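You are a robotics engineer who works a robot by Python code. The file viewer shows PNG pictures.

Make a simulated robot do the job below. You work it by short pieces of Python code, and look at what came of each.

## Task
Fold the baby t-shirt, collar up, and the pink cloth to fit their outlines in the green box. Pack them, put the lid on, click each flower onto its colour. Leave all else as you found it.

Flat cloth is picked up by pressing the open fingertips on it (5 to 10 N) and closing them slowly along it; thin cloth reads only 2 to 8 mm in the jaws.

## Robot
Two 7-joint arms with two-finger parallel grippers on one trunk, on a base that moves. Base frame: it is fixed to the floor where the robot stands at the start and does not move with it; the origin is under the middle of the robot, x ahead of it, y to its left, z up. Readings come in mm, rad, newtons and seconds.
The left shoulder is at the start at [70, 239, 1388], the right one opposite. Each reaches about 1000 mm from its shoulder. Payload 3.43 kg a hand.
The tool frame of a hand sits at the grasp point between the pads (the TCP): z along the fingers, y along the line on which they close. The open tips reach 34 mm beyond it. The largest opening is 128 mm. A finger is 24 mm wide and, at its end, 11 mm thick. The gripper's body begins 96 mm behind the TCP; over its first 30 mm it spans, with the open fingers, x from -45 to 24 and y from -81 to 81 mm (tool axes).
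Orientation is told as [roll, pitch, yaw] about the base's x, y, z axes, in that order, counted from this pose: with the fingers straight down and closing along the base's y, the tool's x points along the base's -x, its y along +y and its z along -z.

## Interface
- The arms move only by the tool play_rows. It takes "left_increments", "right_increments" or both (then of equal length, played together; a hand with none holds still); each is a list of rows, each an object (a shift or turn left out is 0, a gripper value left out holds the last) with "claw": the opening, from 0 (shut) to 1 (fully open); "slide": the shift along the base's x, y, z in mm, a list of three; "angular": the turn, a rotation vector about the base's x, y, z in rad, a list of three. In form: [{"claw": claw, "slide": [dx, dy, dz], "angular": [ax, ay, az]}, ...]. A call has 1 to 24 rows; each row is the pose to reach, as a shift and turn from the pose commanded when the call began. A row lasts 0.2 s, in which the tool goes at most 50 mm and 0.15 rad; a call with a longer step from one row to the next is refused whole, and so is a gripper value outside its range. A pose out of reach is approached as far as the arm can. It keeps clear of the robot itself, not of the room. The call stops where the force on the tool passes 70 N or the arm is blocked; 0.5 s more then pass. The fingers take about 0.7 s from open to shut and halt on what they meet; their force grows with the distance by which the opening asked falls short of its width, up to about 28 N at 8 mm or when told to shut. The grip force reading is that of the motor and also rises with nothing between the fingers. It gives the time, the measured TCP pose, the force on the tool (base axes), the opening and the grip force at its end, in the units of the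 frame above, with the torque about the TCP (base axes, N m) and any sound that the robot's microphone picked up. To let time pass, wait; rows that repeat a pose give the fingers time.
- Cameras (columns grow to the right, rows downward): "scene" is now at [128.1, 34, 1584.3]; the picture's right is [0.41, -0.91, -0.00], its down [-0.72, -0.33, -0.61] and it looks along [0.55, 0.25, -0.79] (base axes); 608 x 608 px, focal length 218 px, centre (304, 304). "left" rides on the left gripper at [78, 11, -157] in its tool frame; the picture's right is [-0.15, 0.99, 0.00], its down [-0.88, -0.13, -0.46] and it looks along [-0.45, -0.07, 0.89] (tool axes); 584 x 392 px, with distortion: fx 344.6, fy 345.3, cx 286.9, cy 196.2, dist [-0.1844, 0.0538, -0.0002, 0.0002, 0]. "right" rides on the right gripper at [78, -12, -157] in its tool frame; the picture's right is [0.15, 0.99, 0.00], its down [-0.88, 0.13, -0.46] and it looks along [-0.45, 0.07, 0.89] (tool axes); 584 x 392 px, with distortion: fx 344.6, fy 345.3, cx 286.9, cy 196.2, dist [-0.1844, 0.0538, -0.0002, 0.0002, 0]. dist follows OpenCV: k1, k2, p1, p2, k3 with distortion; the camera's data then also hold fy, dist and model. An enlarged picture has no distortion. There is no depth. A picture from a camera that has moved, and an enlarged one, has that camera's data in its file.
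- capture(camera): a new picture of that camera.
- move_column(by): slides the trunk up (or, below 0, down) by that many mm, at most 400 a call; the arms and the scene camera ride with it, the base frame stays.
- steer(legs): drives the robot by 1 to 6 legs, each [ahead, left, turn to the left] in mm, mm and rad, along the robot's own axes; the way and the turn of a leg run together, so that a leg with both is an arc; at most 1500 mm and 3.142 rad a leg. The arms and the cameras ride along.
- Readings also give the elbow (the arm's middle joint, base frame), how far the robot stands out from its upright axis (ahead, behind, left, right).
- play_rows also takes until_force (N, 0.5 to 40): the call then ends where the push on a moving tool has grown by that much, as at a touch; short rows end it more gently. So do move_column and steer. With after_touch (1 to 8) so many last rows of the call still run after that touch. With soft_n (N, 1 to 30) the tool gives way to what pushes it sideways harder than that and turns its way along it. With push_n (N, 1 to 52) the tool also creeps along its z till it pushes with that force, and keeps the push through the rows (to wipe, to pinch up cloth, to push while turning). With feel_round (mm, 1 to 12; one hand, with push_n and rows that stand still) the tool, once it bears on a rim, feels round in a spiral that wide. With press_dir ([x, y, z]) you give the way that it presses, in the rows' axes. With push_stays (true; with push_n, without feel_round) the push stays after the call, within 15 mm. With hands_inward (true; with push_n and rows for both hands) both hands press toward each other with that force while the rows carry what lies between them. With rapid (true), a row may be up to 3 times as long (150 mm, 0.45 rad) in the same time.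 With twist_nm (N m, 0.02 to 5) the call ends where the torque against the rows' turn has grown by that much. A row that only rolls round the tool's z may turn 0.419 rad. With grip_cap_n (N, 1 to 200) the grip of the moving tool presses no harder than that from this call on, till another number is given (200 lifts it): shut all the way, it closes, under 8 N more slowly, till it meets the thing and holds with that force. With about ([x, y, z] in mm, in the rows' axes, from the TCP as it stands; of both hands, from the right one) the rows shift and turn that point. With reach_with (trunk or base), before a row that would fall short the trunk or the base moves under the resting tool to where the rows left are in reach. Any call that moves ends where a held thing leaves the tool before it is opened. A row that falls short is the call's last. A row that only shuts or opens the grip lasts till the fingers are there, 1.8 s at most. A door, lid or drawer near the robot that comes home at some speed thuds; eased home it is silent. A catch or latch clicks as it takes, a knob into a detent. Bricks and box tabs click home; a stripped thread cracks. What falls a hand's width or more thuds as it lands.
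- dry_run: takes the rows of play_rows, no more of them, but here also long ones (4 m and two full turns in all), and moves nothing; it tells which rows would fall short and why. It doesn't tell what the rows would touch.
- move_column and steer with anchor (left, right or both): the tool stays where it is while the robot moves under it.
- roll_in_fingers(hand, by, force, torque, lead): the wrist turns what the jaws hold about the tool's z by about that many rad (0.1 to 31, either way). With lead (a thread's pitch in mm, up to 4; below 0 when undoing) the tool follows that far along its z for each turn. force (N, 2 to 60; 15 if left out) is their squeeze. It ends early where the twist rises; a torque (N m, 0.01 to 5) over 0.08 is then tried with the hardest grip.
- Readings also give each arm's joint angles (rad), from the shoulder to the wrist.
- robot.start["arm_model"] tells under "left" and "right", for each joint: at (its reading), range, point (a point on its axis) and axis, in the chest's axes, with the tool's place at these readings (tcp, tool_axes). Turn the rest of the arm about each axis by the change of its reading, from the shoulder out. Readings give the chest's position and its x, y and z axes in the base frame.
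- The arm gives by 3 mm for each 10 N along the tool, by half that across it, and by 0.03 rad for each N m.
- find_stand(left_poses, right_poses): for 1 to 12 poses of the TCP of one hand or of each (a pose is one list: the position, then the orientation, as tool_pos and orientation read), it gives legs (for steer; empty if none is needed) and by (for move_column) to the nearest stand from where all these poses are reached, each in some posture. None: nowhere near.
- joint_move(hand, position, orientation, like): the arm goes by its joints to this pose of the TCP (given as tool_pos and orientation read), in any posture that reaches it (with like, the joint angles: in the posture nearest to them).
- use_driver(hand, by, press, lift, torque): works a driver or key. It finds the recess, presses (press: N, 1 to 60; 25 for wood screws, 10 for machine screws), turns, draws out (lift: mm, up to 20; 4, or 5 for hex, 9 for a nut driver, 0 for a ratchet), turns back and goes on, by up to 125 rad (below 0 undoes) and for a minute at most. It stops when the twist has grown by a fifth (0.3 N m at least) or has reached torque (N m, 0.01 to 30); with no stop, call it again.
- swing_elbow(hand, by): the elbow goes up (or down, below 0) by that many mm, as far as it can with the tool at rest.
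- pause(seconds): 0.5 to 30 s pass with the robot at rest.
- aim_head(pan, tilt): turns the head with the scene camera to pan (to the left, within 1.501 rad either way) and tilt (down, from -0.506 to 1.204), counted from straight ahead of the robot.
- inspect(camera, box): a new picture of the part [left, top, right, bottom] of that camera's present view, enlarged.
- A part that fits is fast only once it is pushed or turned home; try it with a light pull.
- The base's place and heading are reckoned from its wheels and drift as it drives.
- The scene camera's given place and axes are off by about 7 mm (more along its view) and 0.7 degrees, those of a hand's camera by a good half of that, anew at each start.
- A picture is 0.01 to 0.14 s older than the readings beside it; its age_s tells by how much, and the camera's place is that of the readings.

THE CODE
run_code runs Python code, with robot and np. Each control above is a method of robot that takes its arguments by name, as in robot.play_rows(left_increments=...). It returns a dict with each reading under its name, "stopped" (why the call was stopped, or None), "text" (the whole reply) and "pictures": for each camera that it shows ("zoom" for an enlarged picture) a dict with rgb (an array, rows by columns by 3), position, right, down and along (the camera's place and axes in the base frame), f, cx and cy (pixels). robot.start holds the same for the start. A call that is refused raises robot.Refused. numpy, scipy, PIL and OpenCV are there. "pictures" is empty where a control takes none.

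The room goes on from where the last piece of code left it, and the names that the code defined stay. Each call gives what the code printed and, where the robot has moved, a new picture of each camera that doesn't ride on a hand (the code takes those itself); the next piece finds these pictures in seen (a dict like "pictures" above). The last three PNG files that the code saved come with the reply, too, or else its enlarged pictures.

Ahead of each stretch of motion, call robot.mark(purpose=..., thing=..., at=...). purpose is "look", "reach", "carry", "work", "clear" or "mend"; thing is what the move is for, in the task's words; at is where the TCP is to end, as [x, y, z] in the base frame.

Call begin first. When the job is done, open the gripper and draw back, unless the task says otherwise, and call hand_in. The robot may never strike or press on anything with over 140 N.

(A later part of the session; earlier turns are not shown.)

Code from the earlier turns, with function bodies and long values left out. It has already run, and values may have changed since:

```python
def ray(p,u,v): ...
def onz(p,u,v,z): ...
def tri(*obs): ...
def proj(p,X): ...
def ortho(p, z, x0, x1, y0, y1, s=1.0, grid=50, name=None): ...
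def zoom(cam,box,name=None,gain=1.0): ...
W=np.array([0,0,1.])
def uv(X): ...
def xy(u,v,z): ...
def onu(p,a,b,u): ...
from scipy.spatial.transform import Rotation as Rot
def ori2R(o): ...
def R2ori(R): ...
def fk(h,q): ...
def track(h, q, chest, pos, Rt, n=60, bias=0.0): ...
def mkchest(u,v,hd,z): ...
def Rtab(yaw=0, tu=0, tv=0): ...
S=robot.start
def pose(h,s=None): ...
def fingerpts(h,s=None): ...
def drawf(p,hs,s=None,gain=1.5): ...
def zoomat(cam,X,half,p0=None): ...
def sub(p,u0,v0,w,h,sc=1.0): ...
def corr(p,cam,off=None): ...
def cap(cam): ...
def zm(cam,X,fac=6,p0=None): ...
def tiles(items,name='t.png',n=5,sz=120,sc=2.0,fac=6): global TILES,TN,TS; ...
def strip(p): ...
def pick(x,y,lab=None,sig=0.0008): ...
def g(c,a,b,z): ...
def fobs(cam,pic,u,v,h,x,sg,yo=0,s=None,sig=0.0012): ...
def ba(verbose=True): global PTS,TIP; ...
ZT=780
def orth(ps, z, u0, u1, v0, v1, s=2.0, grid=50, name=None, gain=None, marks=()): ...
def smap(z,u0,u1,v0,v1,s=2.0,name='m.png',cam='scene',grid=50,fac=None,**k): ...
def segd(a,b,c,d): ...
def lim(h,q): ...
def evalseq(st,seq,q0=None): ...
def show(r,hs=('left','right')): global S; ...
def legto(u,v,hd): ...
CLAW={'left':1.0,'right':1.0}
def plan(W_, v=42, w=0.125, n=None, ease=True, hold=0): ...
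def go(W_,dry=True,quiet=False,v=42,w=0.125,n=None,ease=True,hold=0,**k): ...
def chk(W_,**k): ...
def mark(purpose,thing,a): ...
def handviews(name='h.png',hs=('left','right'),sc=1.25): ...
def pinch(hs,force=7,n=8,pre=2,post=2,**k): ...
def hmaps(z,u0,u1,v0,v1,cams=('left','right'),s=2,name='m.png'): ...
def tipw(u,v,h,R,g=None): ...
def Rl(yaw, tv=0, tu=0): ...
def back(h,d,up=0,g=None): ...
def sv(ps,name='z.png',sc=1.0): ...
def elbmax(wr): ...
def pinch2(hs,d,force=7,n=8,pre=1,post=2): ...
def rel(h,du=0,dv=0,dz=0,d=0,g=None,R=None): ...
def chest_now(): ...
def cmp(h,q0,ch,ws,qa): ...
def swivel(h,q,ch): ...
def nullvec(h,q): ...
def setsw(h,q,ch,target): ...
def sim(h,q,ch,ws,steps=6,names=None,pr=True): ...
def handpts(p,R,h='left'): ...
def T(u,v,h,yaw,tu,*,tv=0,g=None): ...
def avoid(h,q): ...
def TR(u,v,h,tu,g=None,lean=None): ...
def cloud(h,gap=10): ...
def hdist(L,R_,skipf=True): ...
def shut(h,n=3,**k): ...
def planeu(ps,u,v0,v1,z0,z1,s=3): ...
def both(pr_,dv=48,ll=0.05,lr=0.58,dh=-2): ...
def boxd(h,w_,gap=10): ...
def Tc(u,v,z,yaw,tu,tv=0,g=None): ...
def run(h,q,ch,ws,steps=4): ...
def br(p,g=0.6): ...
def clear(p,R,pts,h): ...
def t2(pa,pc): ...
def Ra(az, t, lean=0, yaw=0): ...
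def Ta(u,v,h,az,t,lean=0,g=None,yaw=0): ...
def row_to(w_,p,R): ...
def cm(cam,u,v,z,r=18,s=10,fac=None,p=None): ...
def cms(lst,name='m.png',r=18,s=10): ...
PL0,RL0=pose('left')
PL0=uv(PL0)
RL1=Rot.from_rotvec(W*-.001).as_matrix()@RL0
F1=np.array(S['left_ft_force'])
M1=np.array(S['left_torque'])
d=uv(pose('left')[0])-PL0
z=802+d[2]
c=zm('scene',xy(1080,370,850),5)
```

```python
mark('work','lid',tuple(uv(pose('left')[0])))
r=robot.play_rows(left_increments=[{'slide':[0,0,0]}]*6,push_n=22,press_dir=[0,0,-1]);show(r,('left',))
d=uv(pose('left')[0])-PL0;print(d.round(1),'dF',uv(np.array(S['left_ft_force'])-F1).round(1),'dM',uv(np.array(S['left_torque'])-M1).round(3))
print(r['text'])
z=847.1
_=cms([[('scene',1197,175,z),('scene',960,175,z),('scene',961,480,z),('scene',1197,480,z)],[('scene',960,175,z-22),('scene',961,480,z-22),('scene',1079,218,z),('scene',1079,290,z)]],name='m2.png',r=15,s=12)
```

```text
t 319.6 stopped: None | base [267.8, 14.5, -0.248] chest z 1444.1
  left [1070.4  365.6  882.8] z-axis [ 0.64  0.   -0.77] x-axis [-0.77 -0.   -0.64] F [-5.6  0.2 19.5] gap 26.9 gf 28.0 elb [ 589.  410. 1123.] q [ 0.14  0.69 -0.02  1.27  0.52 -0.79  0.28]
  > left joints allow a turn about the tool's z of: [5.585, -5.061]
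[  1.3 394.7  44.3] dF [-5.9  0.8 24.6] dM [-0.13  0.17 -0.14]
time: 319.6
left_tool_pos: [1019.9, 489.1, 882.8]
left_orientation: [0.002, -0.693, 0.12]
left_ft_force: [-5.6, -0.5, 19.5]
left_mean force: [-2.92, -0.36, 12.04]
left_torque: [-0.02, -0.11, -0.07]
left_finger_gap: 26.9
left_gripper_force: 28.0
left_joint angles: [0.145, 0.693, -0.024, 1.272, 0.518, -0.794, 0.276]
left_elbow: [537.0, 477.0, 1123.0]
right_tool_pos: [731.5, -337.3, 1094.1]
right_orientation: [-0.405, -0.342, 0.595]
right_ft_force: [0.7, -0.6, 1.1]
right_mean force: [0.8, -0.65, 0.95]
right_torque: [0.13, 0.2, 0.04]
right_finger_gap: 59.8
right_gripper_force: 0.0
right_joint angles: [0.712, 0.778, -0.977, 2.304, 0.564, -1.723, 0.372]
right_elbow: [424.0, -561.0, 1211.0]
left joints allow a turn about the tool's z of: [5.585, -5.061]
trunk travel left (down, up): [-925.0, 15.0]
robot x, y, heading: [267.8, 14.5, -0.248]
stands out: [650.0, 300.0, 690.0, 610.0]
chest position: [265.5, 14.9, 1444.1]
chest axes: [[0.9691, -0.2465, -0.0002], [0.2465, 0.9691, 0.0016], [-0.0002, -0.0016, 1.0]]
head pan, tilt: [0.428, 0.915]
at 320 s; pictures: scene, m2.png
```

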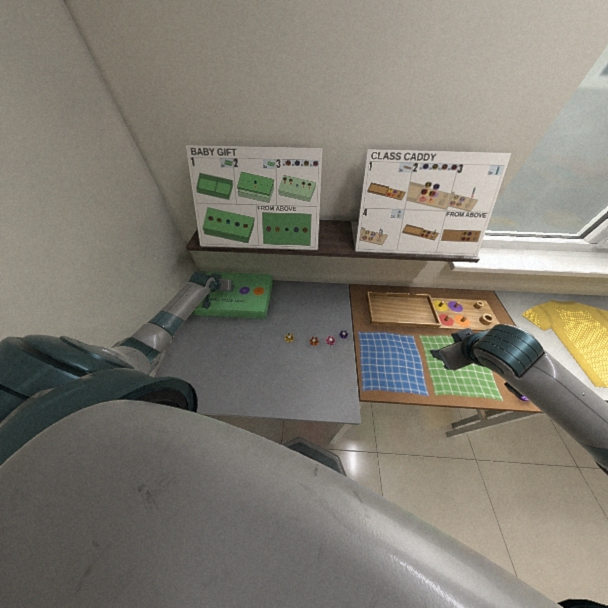

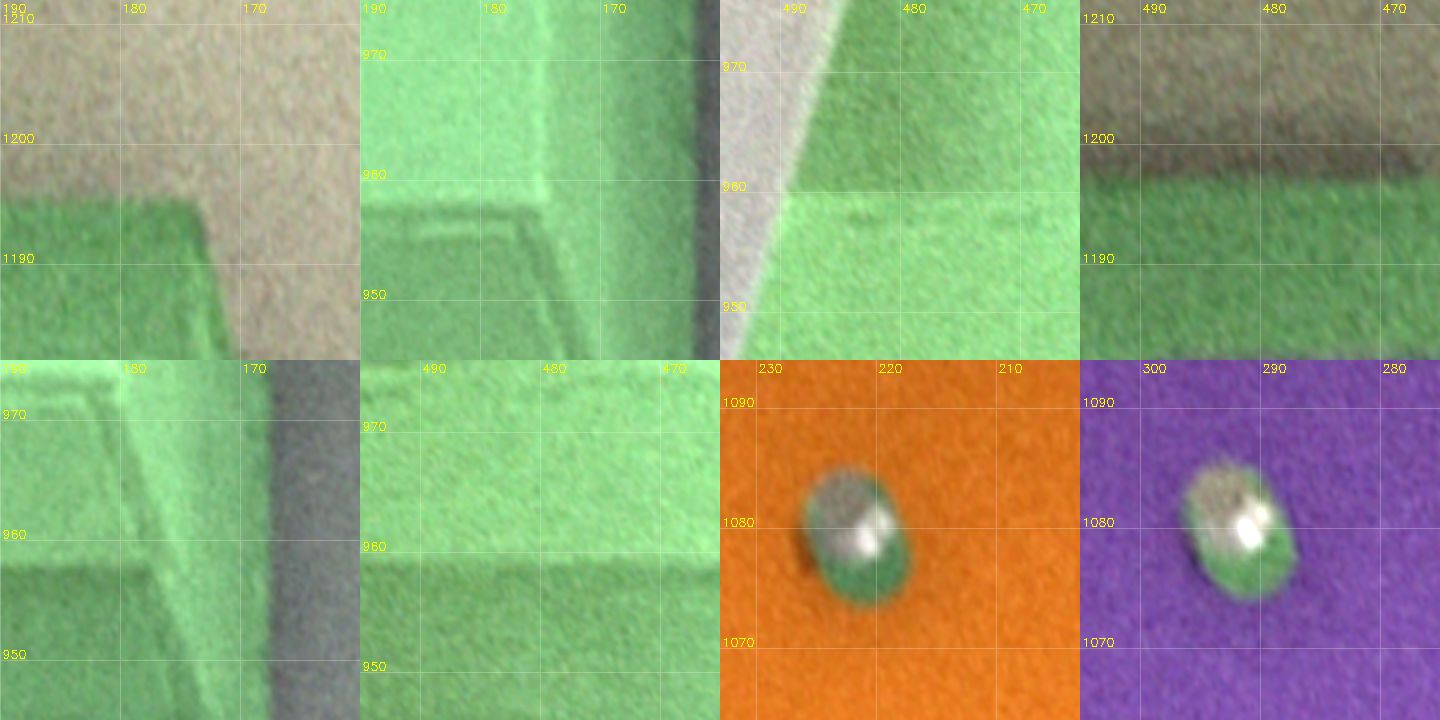

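```python
FL={'yellow':(866,56),'orange':(855,-54),'pink':(862,-128),'purple':(897,-187)}
_=cms([[('scene',u_,v_,780) for u_,v_ in FL.values()],[('scene',u_,v_,797) for u_,v_ in FL.values()]],name='m2.png',r=32,s=6)
sv([zm('scene',xy(1075,130,1250),5)],'z.png',1.6)
```

```text
at 320 s; pictures: m2.png, z.png
```

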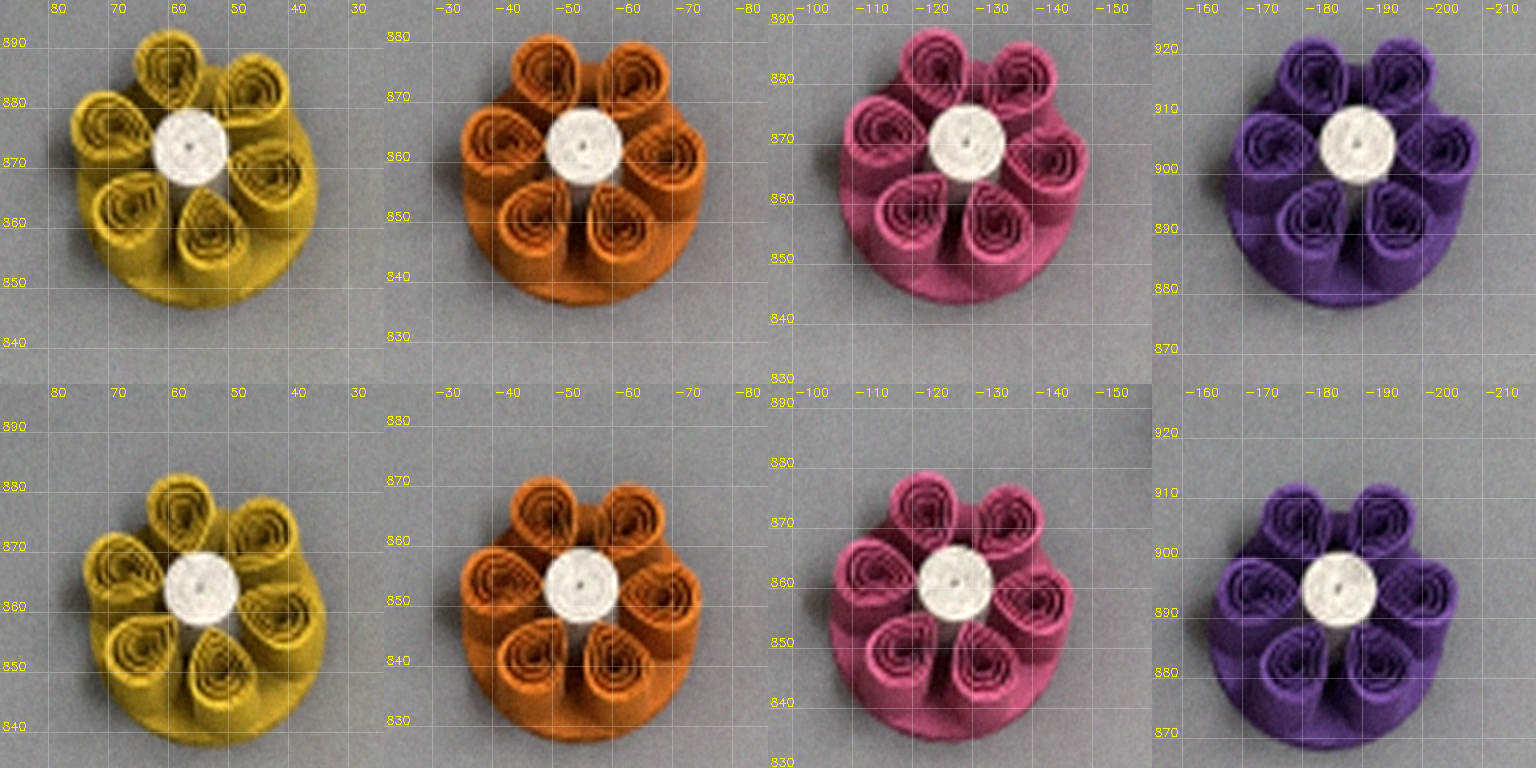

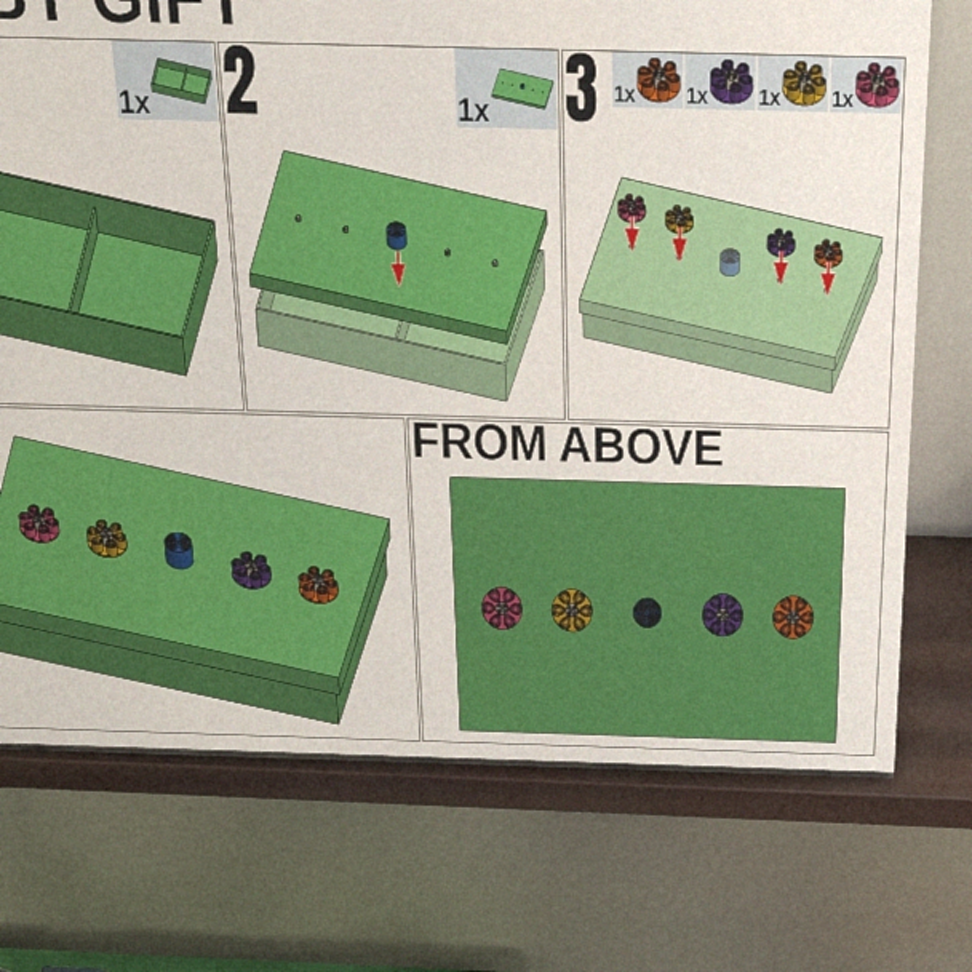

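```python
TF=.74
FL={'yellow':(868.5,54.5,-.28),'orange':(858,-55.5,-.09),'pink':(865.3,-128.5,-.17),'purple':(899.6,-187,0.)}
def grip_wp(u,v,zb,az,back=0,up=0,g=None,t=TF):
    # tips so that the pads' lowest corner is 2.5 mm above the flower's base plane zb, 1 mm past its centre
    f=12*np.cos(t)+1-back
    return Ta(u+f*np.cos(az),v+f*np.sin(az),zb-ZT+2.5+12*np.sin(t)+up,az,t,0,g)
mark('clear','lid',T(1040,340,125,0,.74)[0])
r=robot.play_rows(left_increments=[{'slide':[0,0,5]},{'slide':[0,0,6.5],'claw':52/128}]);CLAW['left']=52/128;show(r,('left',))
u_,v_,az=FL['pink']
WF=[T(1068,365,104,0,.7,g=54),T(1010,290,122,0,.74,g=56),Ta(900,60,100,-.1,.74,0,58),grip_wp(u_,v_,780,az,back=26,up=30,g=58)]
PLACE=[grip_wp(u_,v_,780,az),Ta(870,-100,70,-.1,TF),Ta(960,200,122,.25,TF),Ta(1050,470,112,.58,TF),grip_wp(1082,510,846,.6,up=20),grip_wp(1082,510,846,.6)]
q=sim('left',S['left_joint angles'],chest_now(),WF+PLACE)
```

```text
t 320.5 stopped: None | base [267.9, 14.6, -0.248] chest z 1443.9
  left [1070.6  366.   881.3] z-axis [ 0.64  0.   -0.77] x-axis [-0.77 -0.   -0.64] F [-3.1  1.6  7.6] gap 51.4 gf 0.0 elb [ 588.  411. 1122.] q [ 0.14  0.69 -0.02  1.28  0.52 -0.8   0.28]
  > left joints allow a turn about the tool's z of: [5.585, -5.061]
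0       e0/0.00 (4, 1.08) sw 0.93 elb [ 564.  430. 1126.] maxv 430 wr [ 894.  365. 1090.] shelf 52 wall 85 [ 0.06  0.72  0.02  1.43  0.5  -0.87  0.34]
1       e0/0.00 (4, 0.77) sw 0.83 elb [ 513.  412. 1094.] maxv 428 wr [ 828.  290. 1101.] shelf 59 wall 103 [-0.07  0.61  0.05  1.74  0.28 -1.    0.51]
2       e0/0.00 (4, 0.56) sw 0.36 elb [ 453.  280. 1028.] maxv 394 wr [ 719.   78. 1079.] shelf 117 wall 235 [-0.08  0.26 -0.22  1.96 -0.16 -1.19  0.6 ]
3       e0/0.00 (2, 0.36) sw -0.05 elb [ 432.  146. 1017.] maxv 257 wr [ 670.  -95. 1020.] shelf 211 wall 369 [ 0.   -0.04 -0.43  1.66 -0.49 -1.08  0.71]
4       e0/0.00 (2, 0.36) sw -0.02 elb [ 456.  137. 1020.] maxv 144 wr [696. -99. 990.] shelf 270 wall 378 [ 0.06 -0.04 -0.41  1.51 -0.49 -0.99  0.75]
5       e0/0.00 (2, 0.37) sw -0.03 elb [ 442.  147. 1017.] maxv 147 wr [ 689.  -82. 1049.] shelf 241 wall 368 [ 0.02 -0.03 -0.38  1.73 -0.48 -1.17  0.7 ]
6       e0/0.00 (4, 0.62) sw 0.39 elb [ 480.  287. 1032.] maxv 287 wr [ 784.  155. 1101.] shelf 129 wall 228 [-0.02  0.28  0.02  1.89 -0.17 -1.29  0.68]
7       e0/0.00 (6, 0.92) sw 0.57 elb [ 560.  367. 1084.] maxv 367 wr [ 898.  370. 1091.] shelf 51 wall 72 [ 0.11  0.52  0.29  1.41  0.01 -1.08  0.7 ]
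8       e0/0.00 (2, 0.98) sw 0.57 elb [ 606.  370. 1108.] maxv 370 wr [ 940.  413. 1076.] shelf 26 wall 28 [ 0.23  0.58  0.27  1.14  0.04 -0.94  0.66]
9       e0/0.00 (2, 0.97) sw 0.56 elb [ 609.  364. 1107.] maxv 369 wr [ 940.  413. 1056.] shelf 28 wall 28 [ 0.24  0.57  0.27  1.07  0.03 -0.88  0.67]
at 321 s; pictures: scene
```

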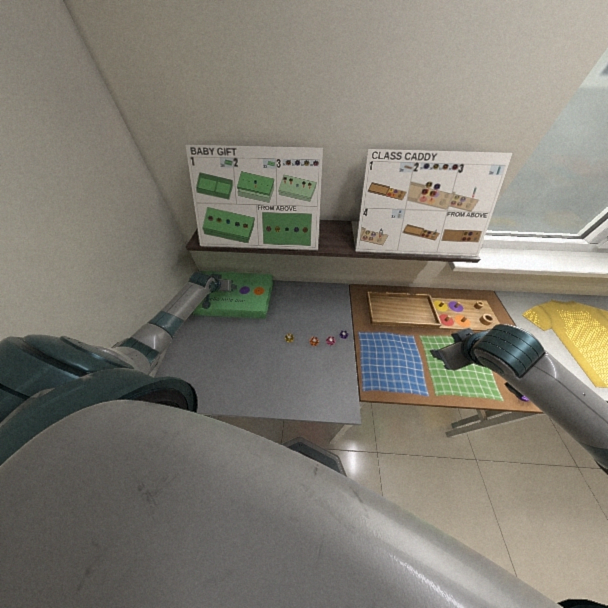

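```python
_=cms([[('left',1082,v_,846.3) for v_ in (510,440,291,221)],[('scene',1079,v_,846.3) for v_ in (291,221)]],name='m2.png',r=12,s=15)
def grip_wp(u,v,zb,az,back=0,up=0,g=None,t=TF):
    f=12*np.cos(t)+1-back
    return Ta(u+f*np.cos(az),v+f*np.sin(az),zb-ZT+3.3+12*np.sin(t)+up,az,t,0,g)
WF=[T(1072,365,104,0,.7,g=54),T(1010,290,126,0,.74,g=56),Ta(900,60,104,-.1,.74,0,58),grip_wp(u_,v_,780,az,back=26,up=33,g=58)]
mark('reach','pink flower',grip_wp(u_,v_,780,az)[0])
go({'left':WF})
sv([cap('left')],'z.png',1.2)
_=cms([[('left',u_,v_,781),('left',u_,v_,793),('left',u_,v_,795.5)]],name='m.png',r=28,s=8)
```

```text
16 rows
t 325.0 stopped: None | base [267.9, 14.5, -0.248] chest z 1443.8
  left [ 826.2 -122.4  843.1] z-axis [ 0.66 -0.11 -0.75] x-axis [-0.74  0.12 -0.67] F [ 0.9 -0.3 -3.7] gap 57.4 gf 0.0 elb [ 430.  146. 1016.] q [-0.01 -0.04 -0.42  1.67 -0.49 -1.09  0.7 ]
  > left joints allow a turn about the tool's z of: [5.585, -0.349]
at 325 s; pictures: scene, m2.png, z.png, m.png
```

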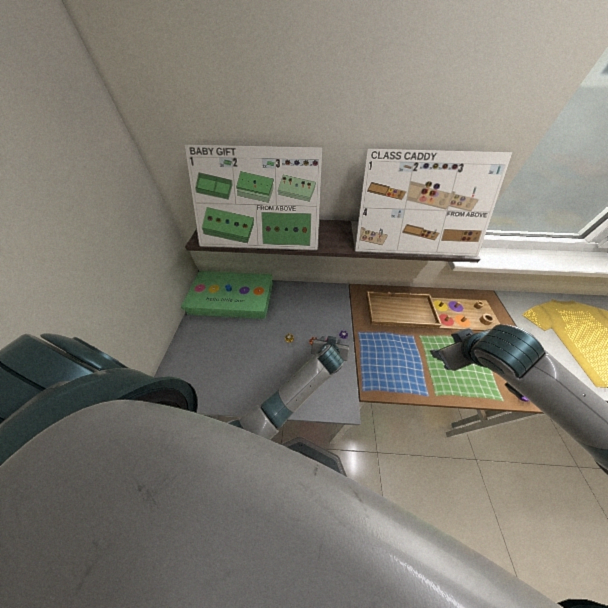

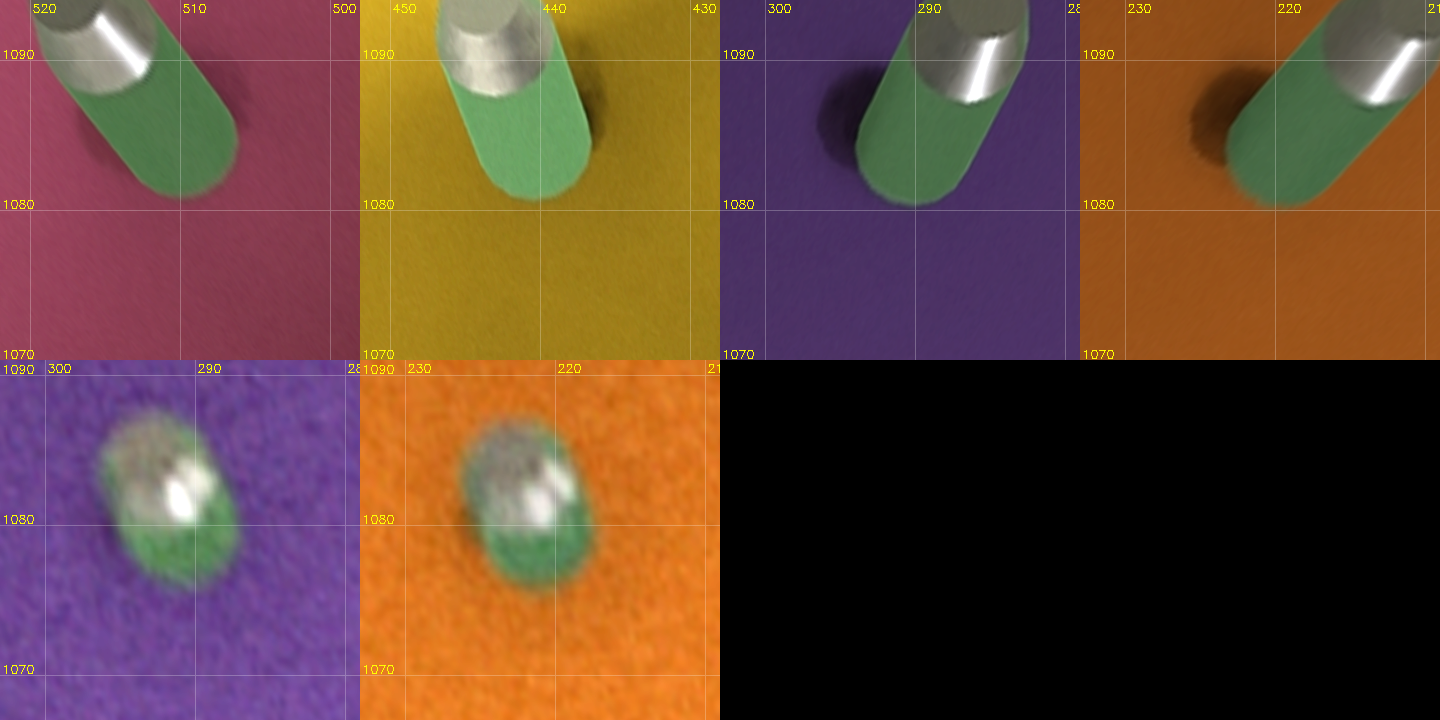

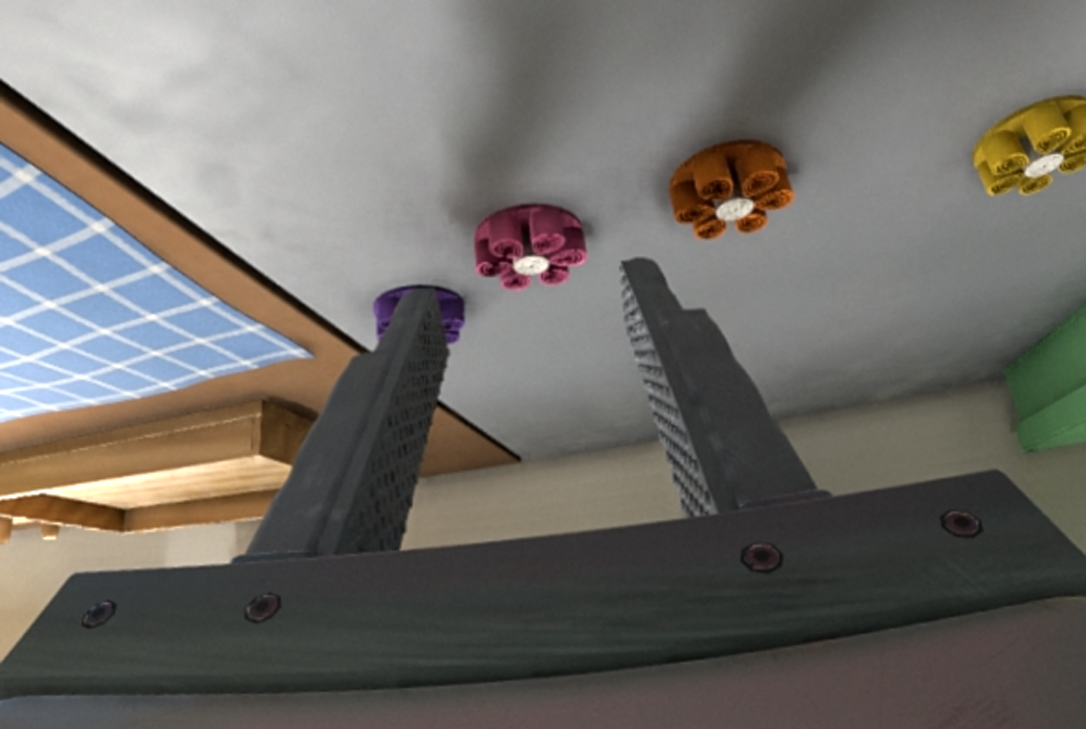

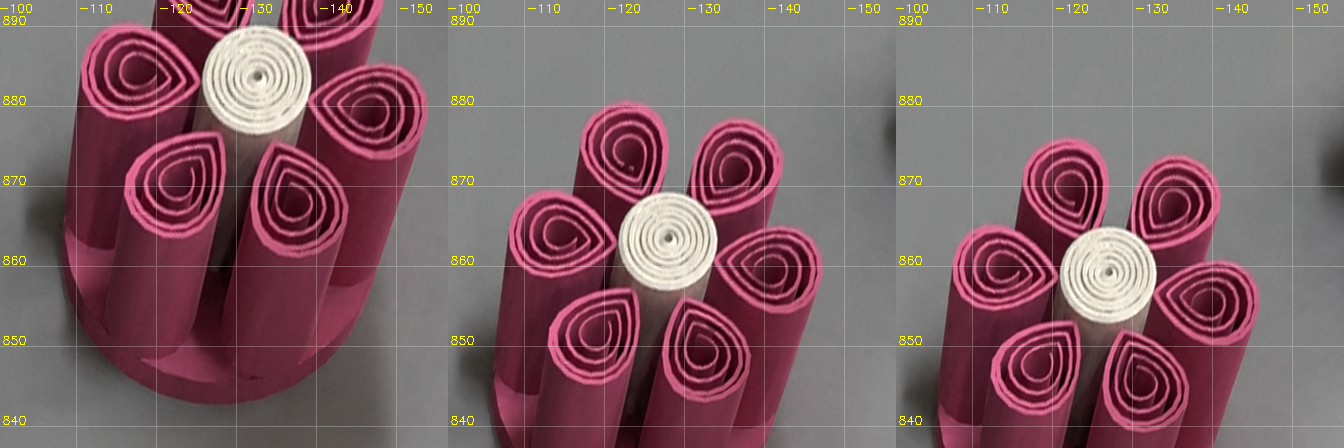

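```python
ST={'pink':(1083,510),'yellow':(1083,440.3),'purple':(1082.7,290.2),'orange':(1082.5,220.3)}
def pickf(u,v,az,cap_=22):
    go({'left':[grip_wp(u,v,780,az,back=8,up=11,g=56),grip_wp(u,v,780,az,g=54)]},v=14,hold=1)
    p,R=pose('left');print('corner',uv(p+R@np.array([12,0,34])).round(1))
    r=robot.play_rows(left_increments=[{'claw':0.0}],grip_cap_n=cap_);CLAW['left']=0.0;show(r,('left',))
    p,R=pose('left');return p,R
PG,RG=pickf(864.3,-128.1,-.163,200)
a=zm('left',xy(864,-128,788),3);sv([a],'z.png',1.2)
_=cms([[('left',864,-128,780),('left',864,-128,792.3)]],name='m.png',r=28,s=10)
```

```text
5 rows
t 326.1 stopped: None | base [267.9, 14.5, -0.248] chest z 1444.1
  left [ 851.9 -125.5  816.5] z-axis [ 0.67 -0.11 -0.74] x-axis [-0.73  0.12 -0.67] F [ 0.  -1.3 -3.7] gap 54.6 gf 0.0 elb [ 454.  142. 1019.] q [ 0.05 -0.03 -0.42  1.53 -0.49 -1.    0.76]
  > left joints allow a turn about the tool's z of: [5.585, -0.349]
corner [ 865.7 -127.8  783.3]
t 326.8 stopped: None | base [267.9, 14.5, -0.248] chest z 1444.1
  left [ 851.4 -125.6  816.8] z-axis [ 0.66 -0.11 -0.74] x-axis [-0.73  0.12 -0.67] F [ 0.1 -0.8 -3.9] gap 38.8 gf 28.1 elb [ 454.  142. 1019.] q [ 0.05 -0.03 -0.41  1.54 -0.49 -1.    0.75]
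  > left joints allow a turn about the tool's z of: [5.585, -0.349]
at 327 s; pictures: scene, z.png, m.png
```

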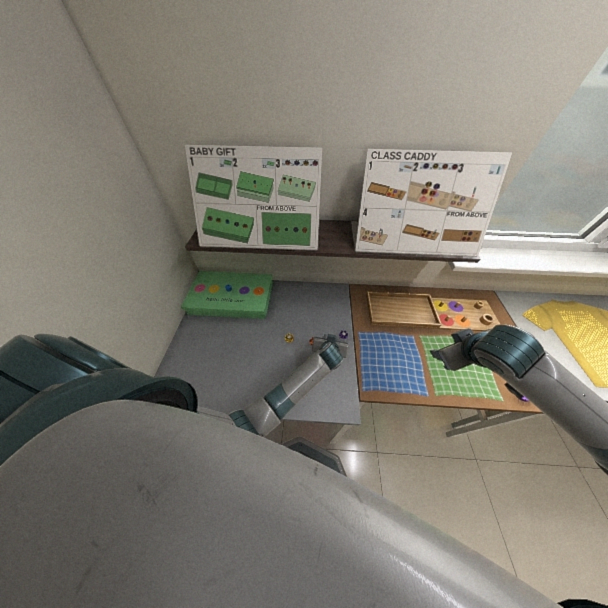

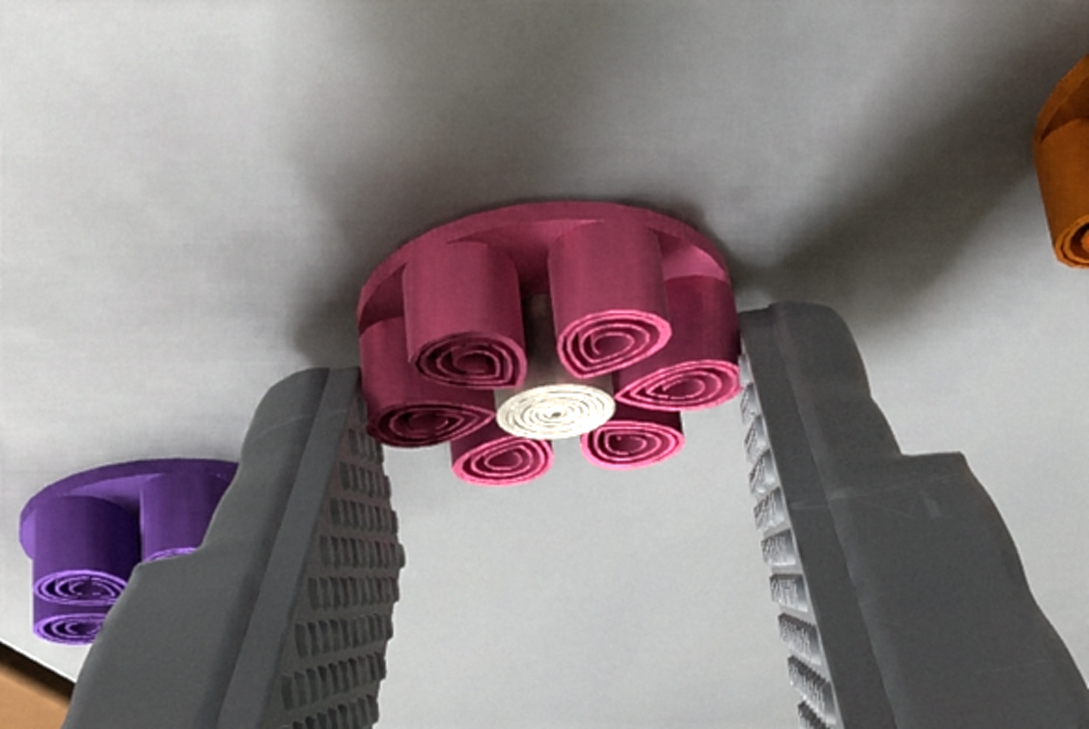

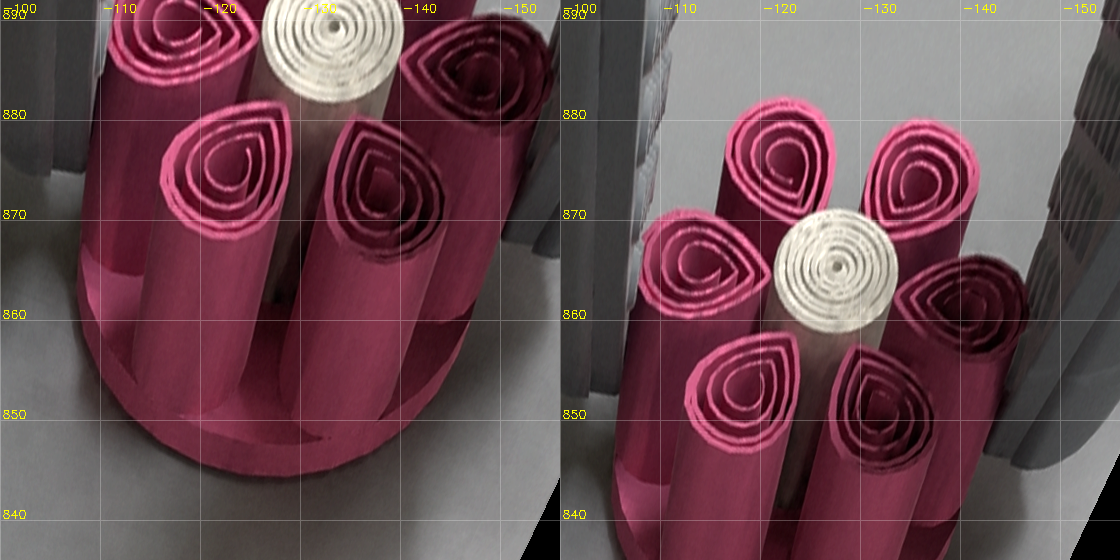

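```python
def place_wp(u,v,up,az,g=None):
    R=Rot.from_rotvec(W*(az-AZ0)).as_matrix()@RG
    return (uv(xy(u,v,ZL+up)-R@FT),R,g)
ZL=846.8;AZ0=-.163
FT=RG.T@(xy(864.6,-127.6,780)-PG);print(FT.round(1))
su,sv_=ST['pink']
WF=[place_wp(863,-122,-40,-.15),place_wp(885,10,20,.05),place_wp(960,250,42,.35),place_wp(1058,480,36,.58),place_wp(su,sv_,20,.6)]
print(run('left',S['left_joint angles'],chest_now(),WF)[1])
mark('carry','pink flower',place_wp(su,sv_,0,.6)[0])
go({'left':WF},hold=1)
p,R=pose('left');fc=uv(p+R@FT);print('flower',fc.round(1))
a=zm('left',xy(su,sv_,855),3);c=zm('scene',xy(su,sv_,860),8);sv([a,c],'z.png',1.2)
_=cms([[('left',su,sv_,ZL),('left',su,sv_,fc[2]),('left',su,sv_,fc[2]+12.3)]],name='m.png',r=28,s=9)
```

```text
[14.9  0.2 36.2]
{'e': 0, 'm': 0.37, 'j4': 1.14, 'wall': 28, 'shelf': 24, 'ev': 372}
19 rows
t 331.8 stopped: None | base [267.9, 14.5, -0.248] chest z 1444.5
  left [1073.2  502.2  902.7] z-axis [ 0.56  0.38 -0.74] x-axis [-0.61 -0.41 -0.68] F [ 0.3 -1.2 -3.5] gap 38.8 gf 28.0 elb [ 603.  371. 1106.] q [ 0.22  0.58  0.29  1.17  0.04 -0.94  0.66]
  > left joints allow a turn about the tool's z of: [5.411, -4.887]
flower [1084.2  510.   866. ]
at 332 s; pictures: scene, z.png, m.png
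```

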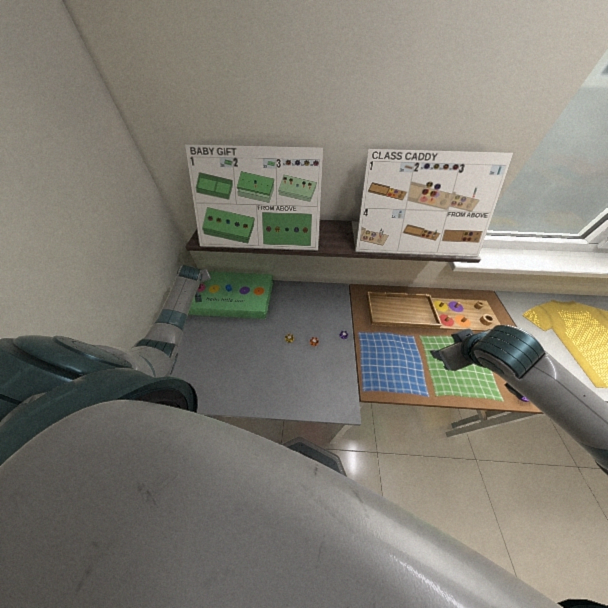

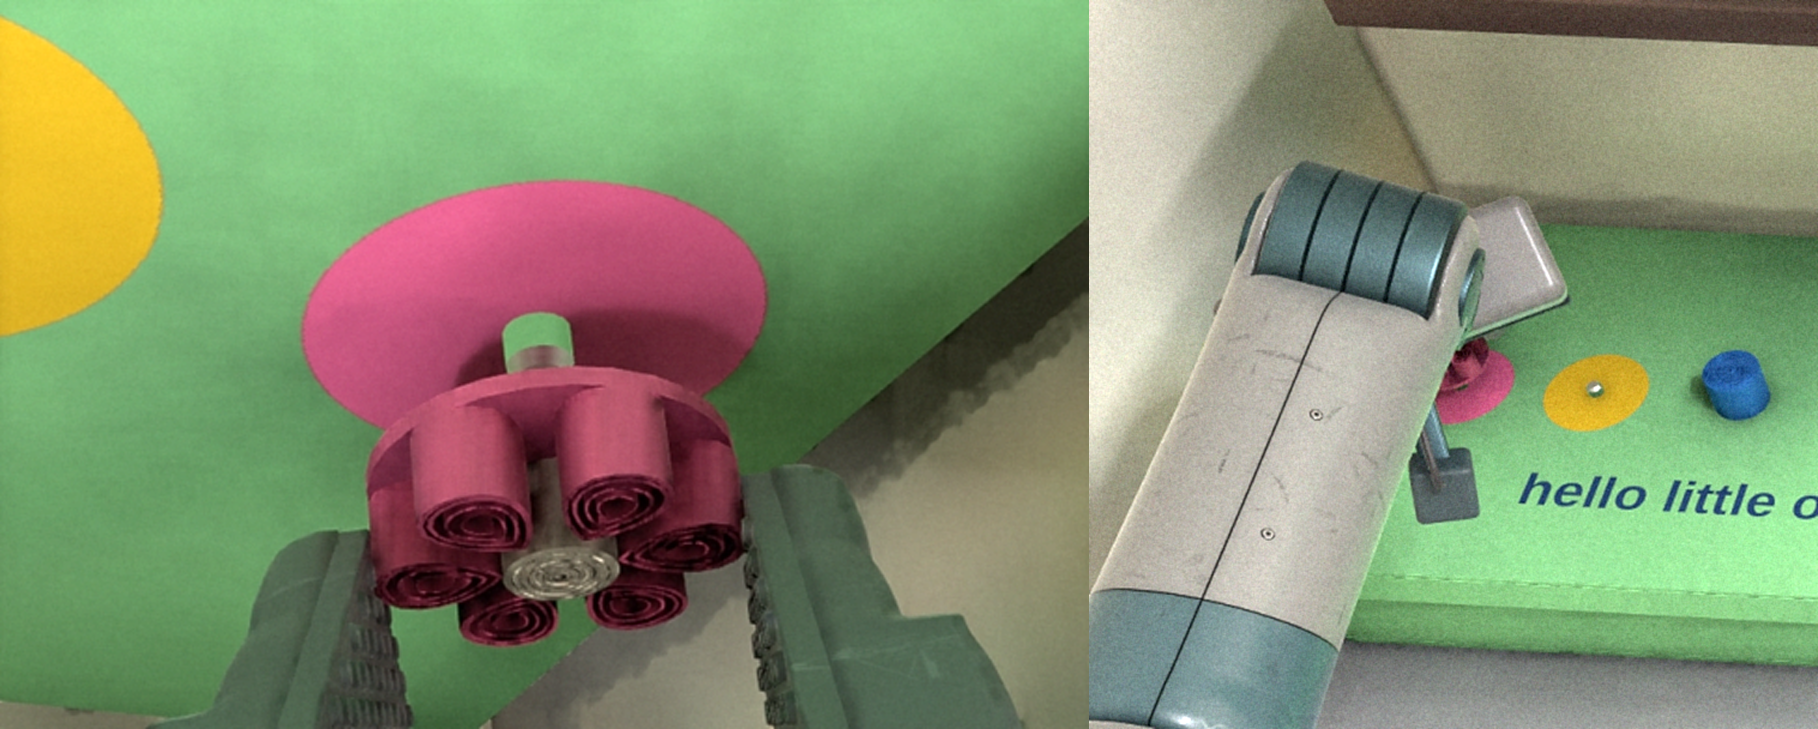

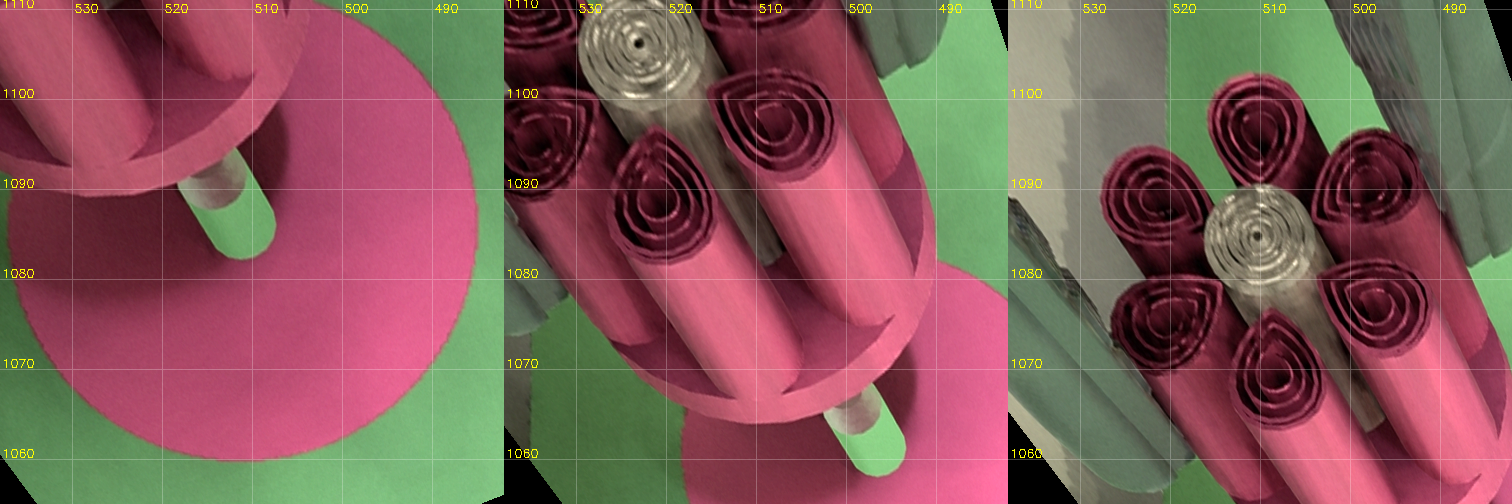

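```python
def fpos():
    p,R=pose('left');return uv(p+R@FT)
def lower(su,sv_,az):
    global F1,M1
    F1=np.array(S['left_ft_force']);M1=np.array(S['left_torque'])
    go({'left':[place_wp(su,sv_,12,az),place_wp(su,sv_,-3,az)]},n=8,ease=False,until_force=4)
    print('flower',fpos().round(1),'dF',uv(np.array(S['left_ft_force'])-F1).round(1))
lower(1084.7,510.4,.6)
a=zm('left',xy(su,sv_,855),3);sv([a],'z.png',1.2)
```

```text
8 rows
t 334.1 stopped: stopped in row 8 (left hand): the force on the tool changed by as much as was asked; the commanded pose now lies on the row's line, as far along as the tool got | base [267.9, 14.5, -0.248] chest z 1444.4
  left [1074.   502.9  886.3] z-axis [ 0.56  0.38 -0.74] x-axis [-0.61 -0.42 -0.67] F [ 0.  -1.5 -1.3] gap 38.8 gf 28.9 elb [ 606.  367. 1105.] q [ 0.23  0.57  0.28  1.11  0.04 -0.9   0.65]
  > left joints allow a turn about the tool's z of: [5.411, -4.887]
  > stopped in row 8 (left hand): the force on the tool changed by as much as was asked; the commanded pose now lies on the row's line, as far along as the tool got
flower [1085.   510.4  849.5] dF [-0.2 -0.3  2.2]
at 334 s; pictures: scene, z.png
```

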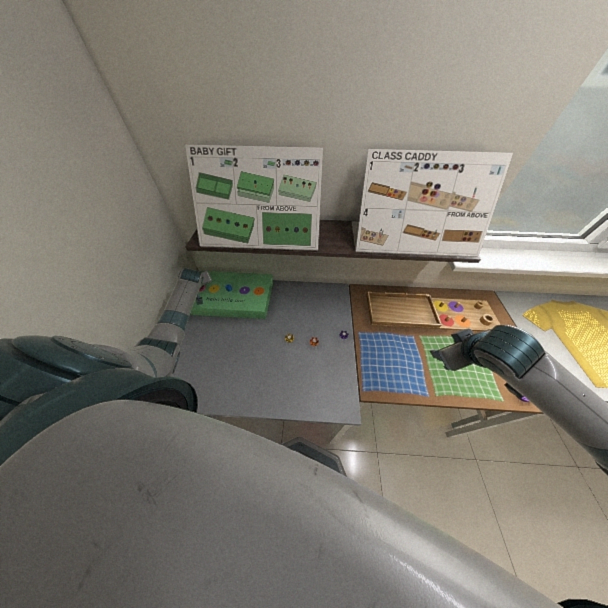

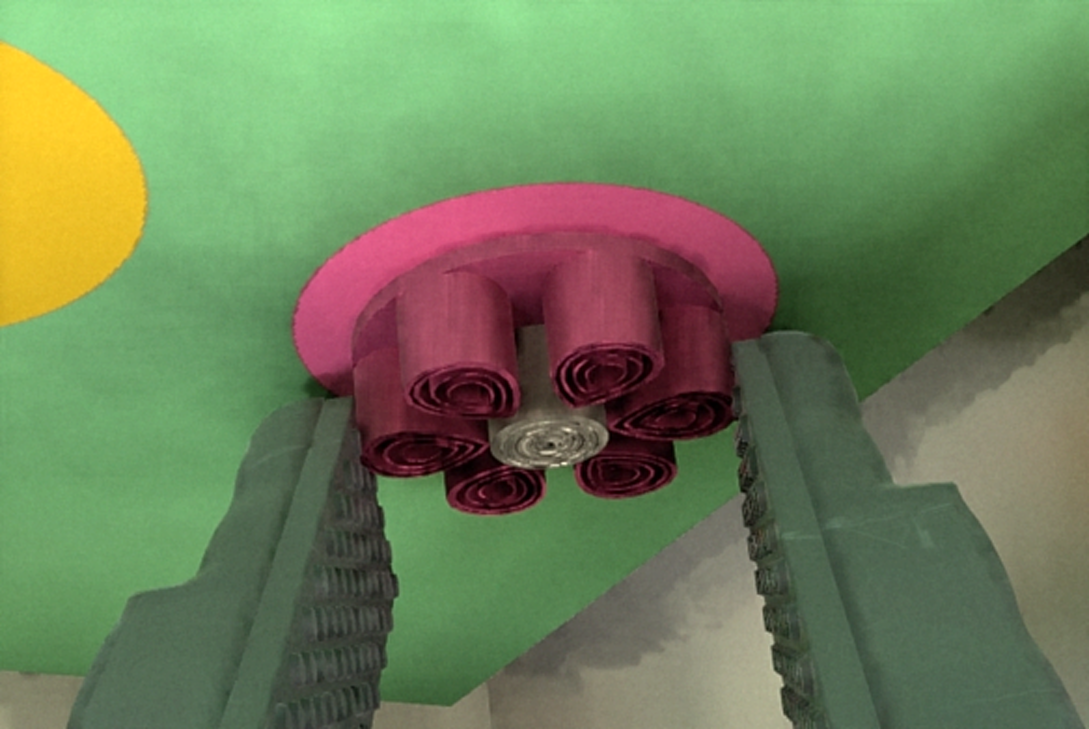

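```python
mark('work','pink flower',tuple(uv(pose('left')[0])-[0,0,2.5]))
r=robot.play_rows(left_increments=[{'slide':[0,0,0]}]*5,push_n=18,press_dir=[0,0,-1]);show(r,('left',))
print('flower',fpos().round(1),'dF',uv(np.array(S['left_ft_force'])-F1).round(1))
a=zm('left',xy(su,sv_,855),3);sv([a],'z.png',1.2)
```

```text
t 335.6 stopped: None | base [267.8, 14.5, -0.248] chest z 1444.7
  left [1073.4  502.7  884.6] z-axis [ 0.57  0.38 -0.73] x-axis [-0.61 -0.41 -0.68] F [-2.7 -0.2 16.4] gap 38.8 gf 27.5 elb [ 608.  365. 1105.] q [ 0.23  0.56  0.28  1.09  0.03 -0.87  0.65]
  > left joints allow a turn about the tool's z of: [5.411, -4.887]
  > heard: snap
flower [1084.9  510.5  848. ] dF [-3.   1.1 19.9]
at 336 s; pictures: scene, z.png
```

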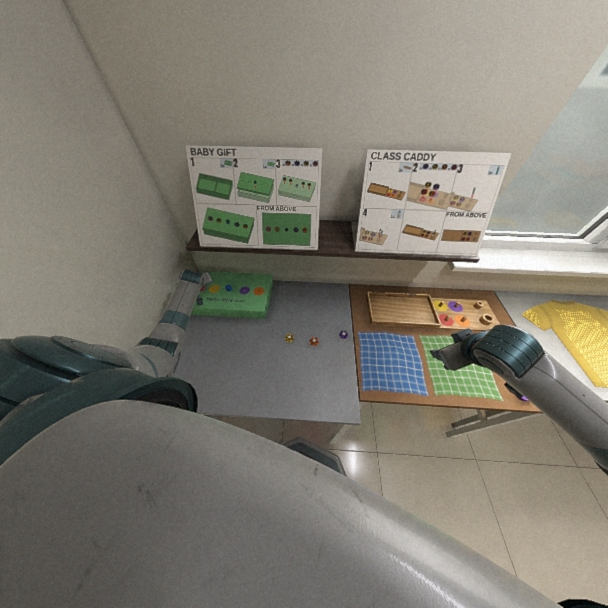

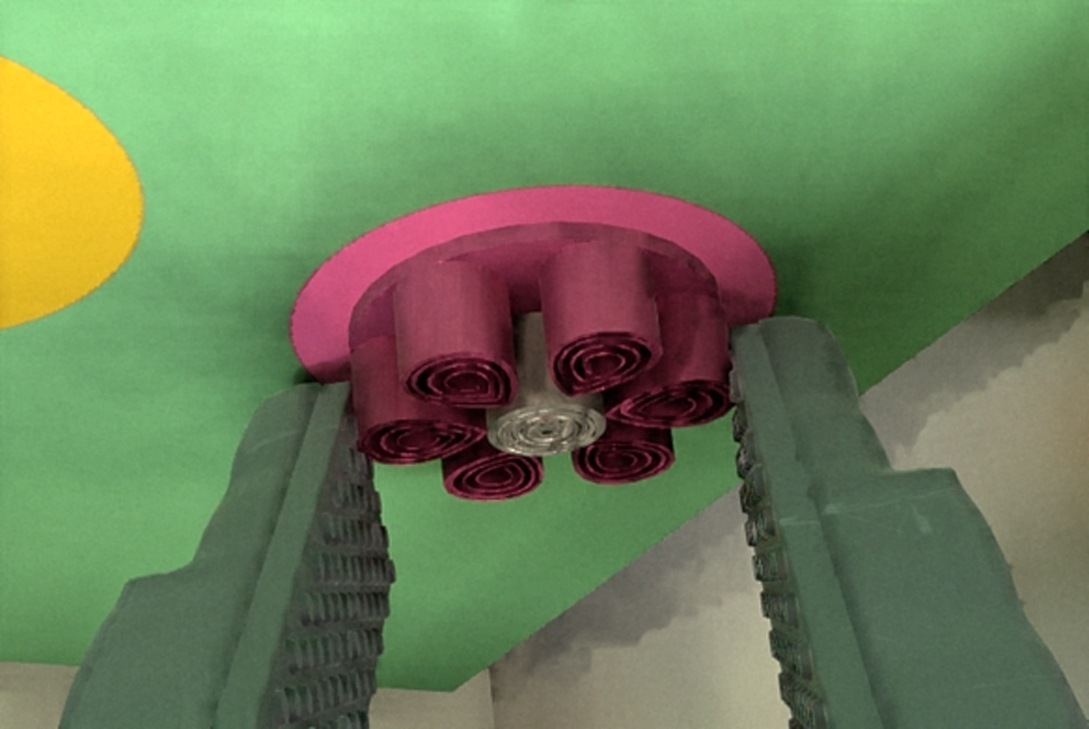

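```python
import inspect as _i
print('F1',F1, 'flower',fpos().round(1))
mark('work','pink flower',uv(pose('left')[0])+np.array([0,0,1]))
r=robot.play_rows(left_increments=[{'slide':[0,0,4]},{'slide':[0,0,7]},{'slide':[0,0,8.5]}]);show(r,('left',))
print('flower',fpos().round(1),'dF',uv(np.array(S['left_ft_force'])-F1).round(1))
```

```text
F1 [ 0.4 -1.2 -3.5] flower [1084.9  510.5  848. ]
t 336.4 stopped: None | base [267.9, 14.5, -0.248] chest z 1444.3
  left [1073.8  502.9  884.6] z-axis [ 0.56  0.38 -0.74] x-axis [-0.61 -0.41 -0.68] F [-1.8 -0.7  5.2] gap 38.8 gf 28.3 elb [ 607.  366. 1105.] q [ 0.23  0.57  0.28  1.1   0.04 -0.88  0.65]
  > left joints allow a turn about the tool's z of: [5.411, -4.887]
flower [1084.9  510.5  847.9] dF [-2.1  0.5  8.7]
at 336 s; pictures: scene
```

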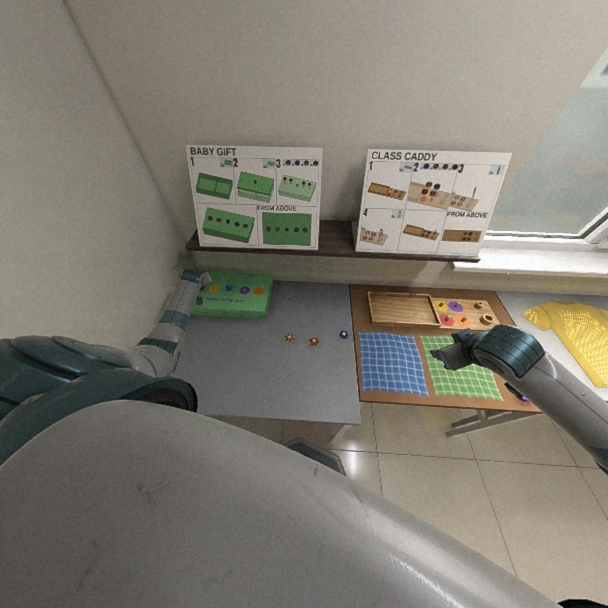

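```python
r=robot.play_rows(left_increments=[{'slide':[0,0,3.5]},{'slide':[0,0,6]},{'slide':[0,0,7.3]}]);show(r,('left',))
print('flower',fpos().round(1),'dF',uv(np.array(S['left_ft_force'])-F1).round(1))
p=cap('left');sv([p],'a.png',1.5)
```

```text
t 337.3 stopped: None | base [267.9, 14.5, -0.248] chest z 1444.4
  left [1073.8  503.3  887.3] z-axis [ 0.56  0.37 -0.74] x-axis [-0.62 -0.41 -0.67] F [ 0.4 -1.5 -5.6] gap 38.8 gf 27.8 elb [ 607.  368. 1106.] q [ 0.23  0.57  0.28  1.11  0.05 -0.9   0.64]
  > left joints allow a turn about the tool's z of: [5.411, -4.887]
flower [1084.6  510.8  850.4] dF [ 0.2 -0.2 -2.1]
at 337 s; pictures: scene, a.png
```

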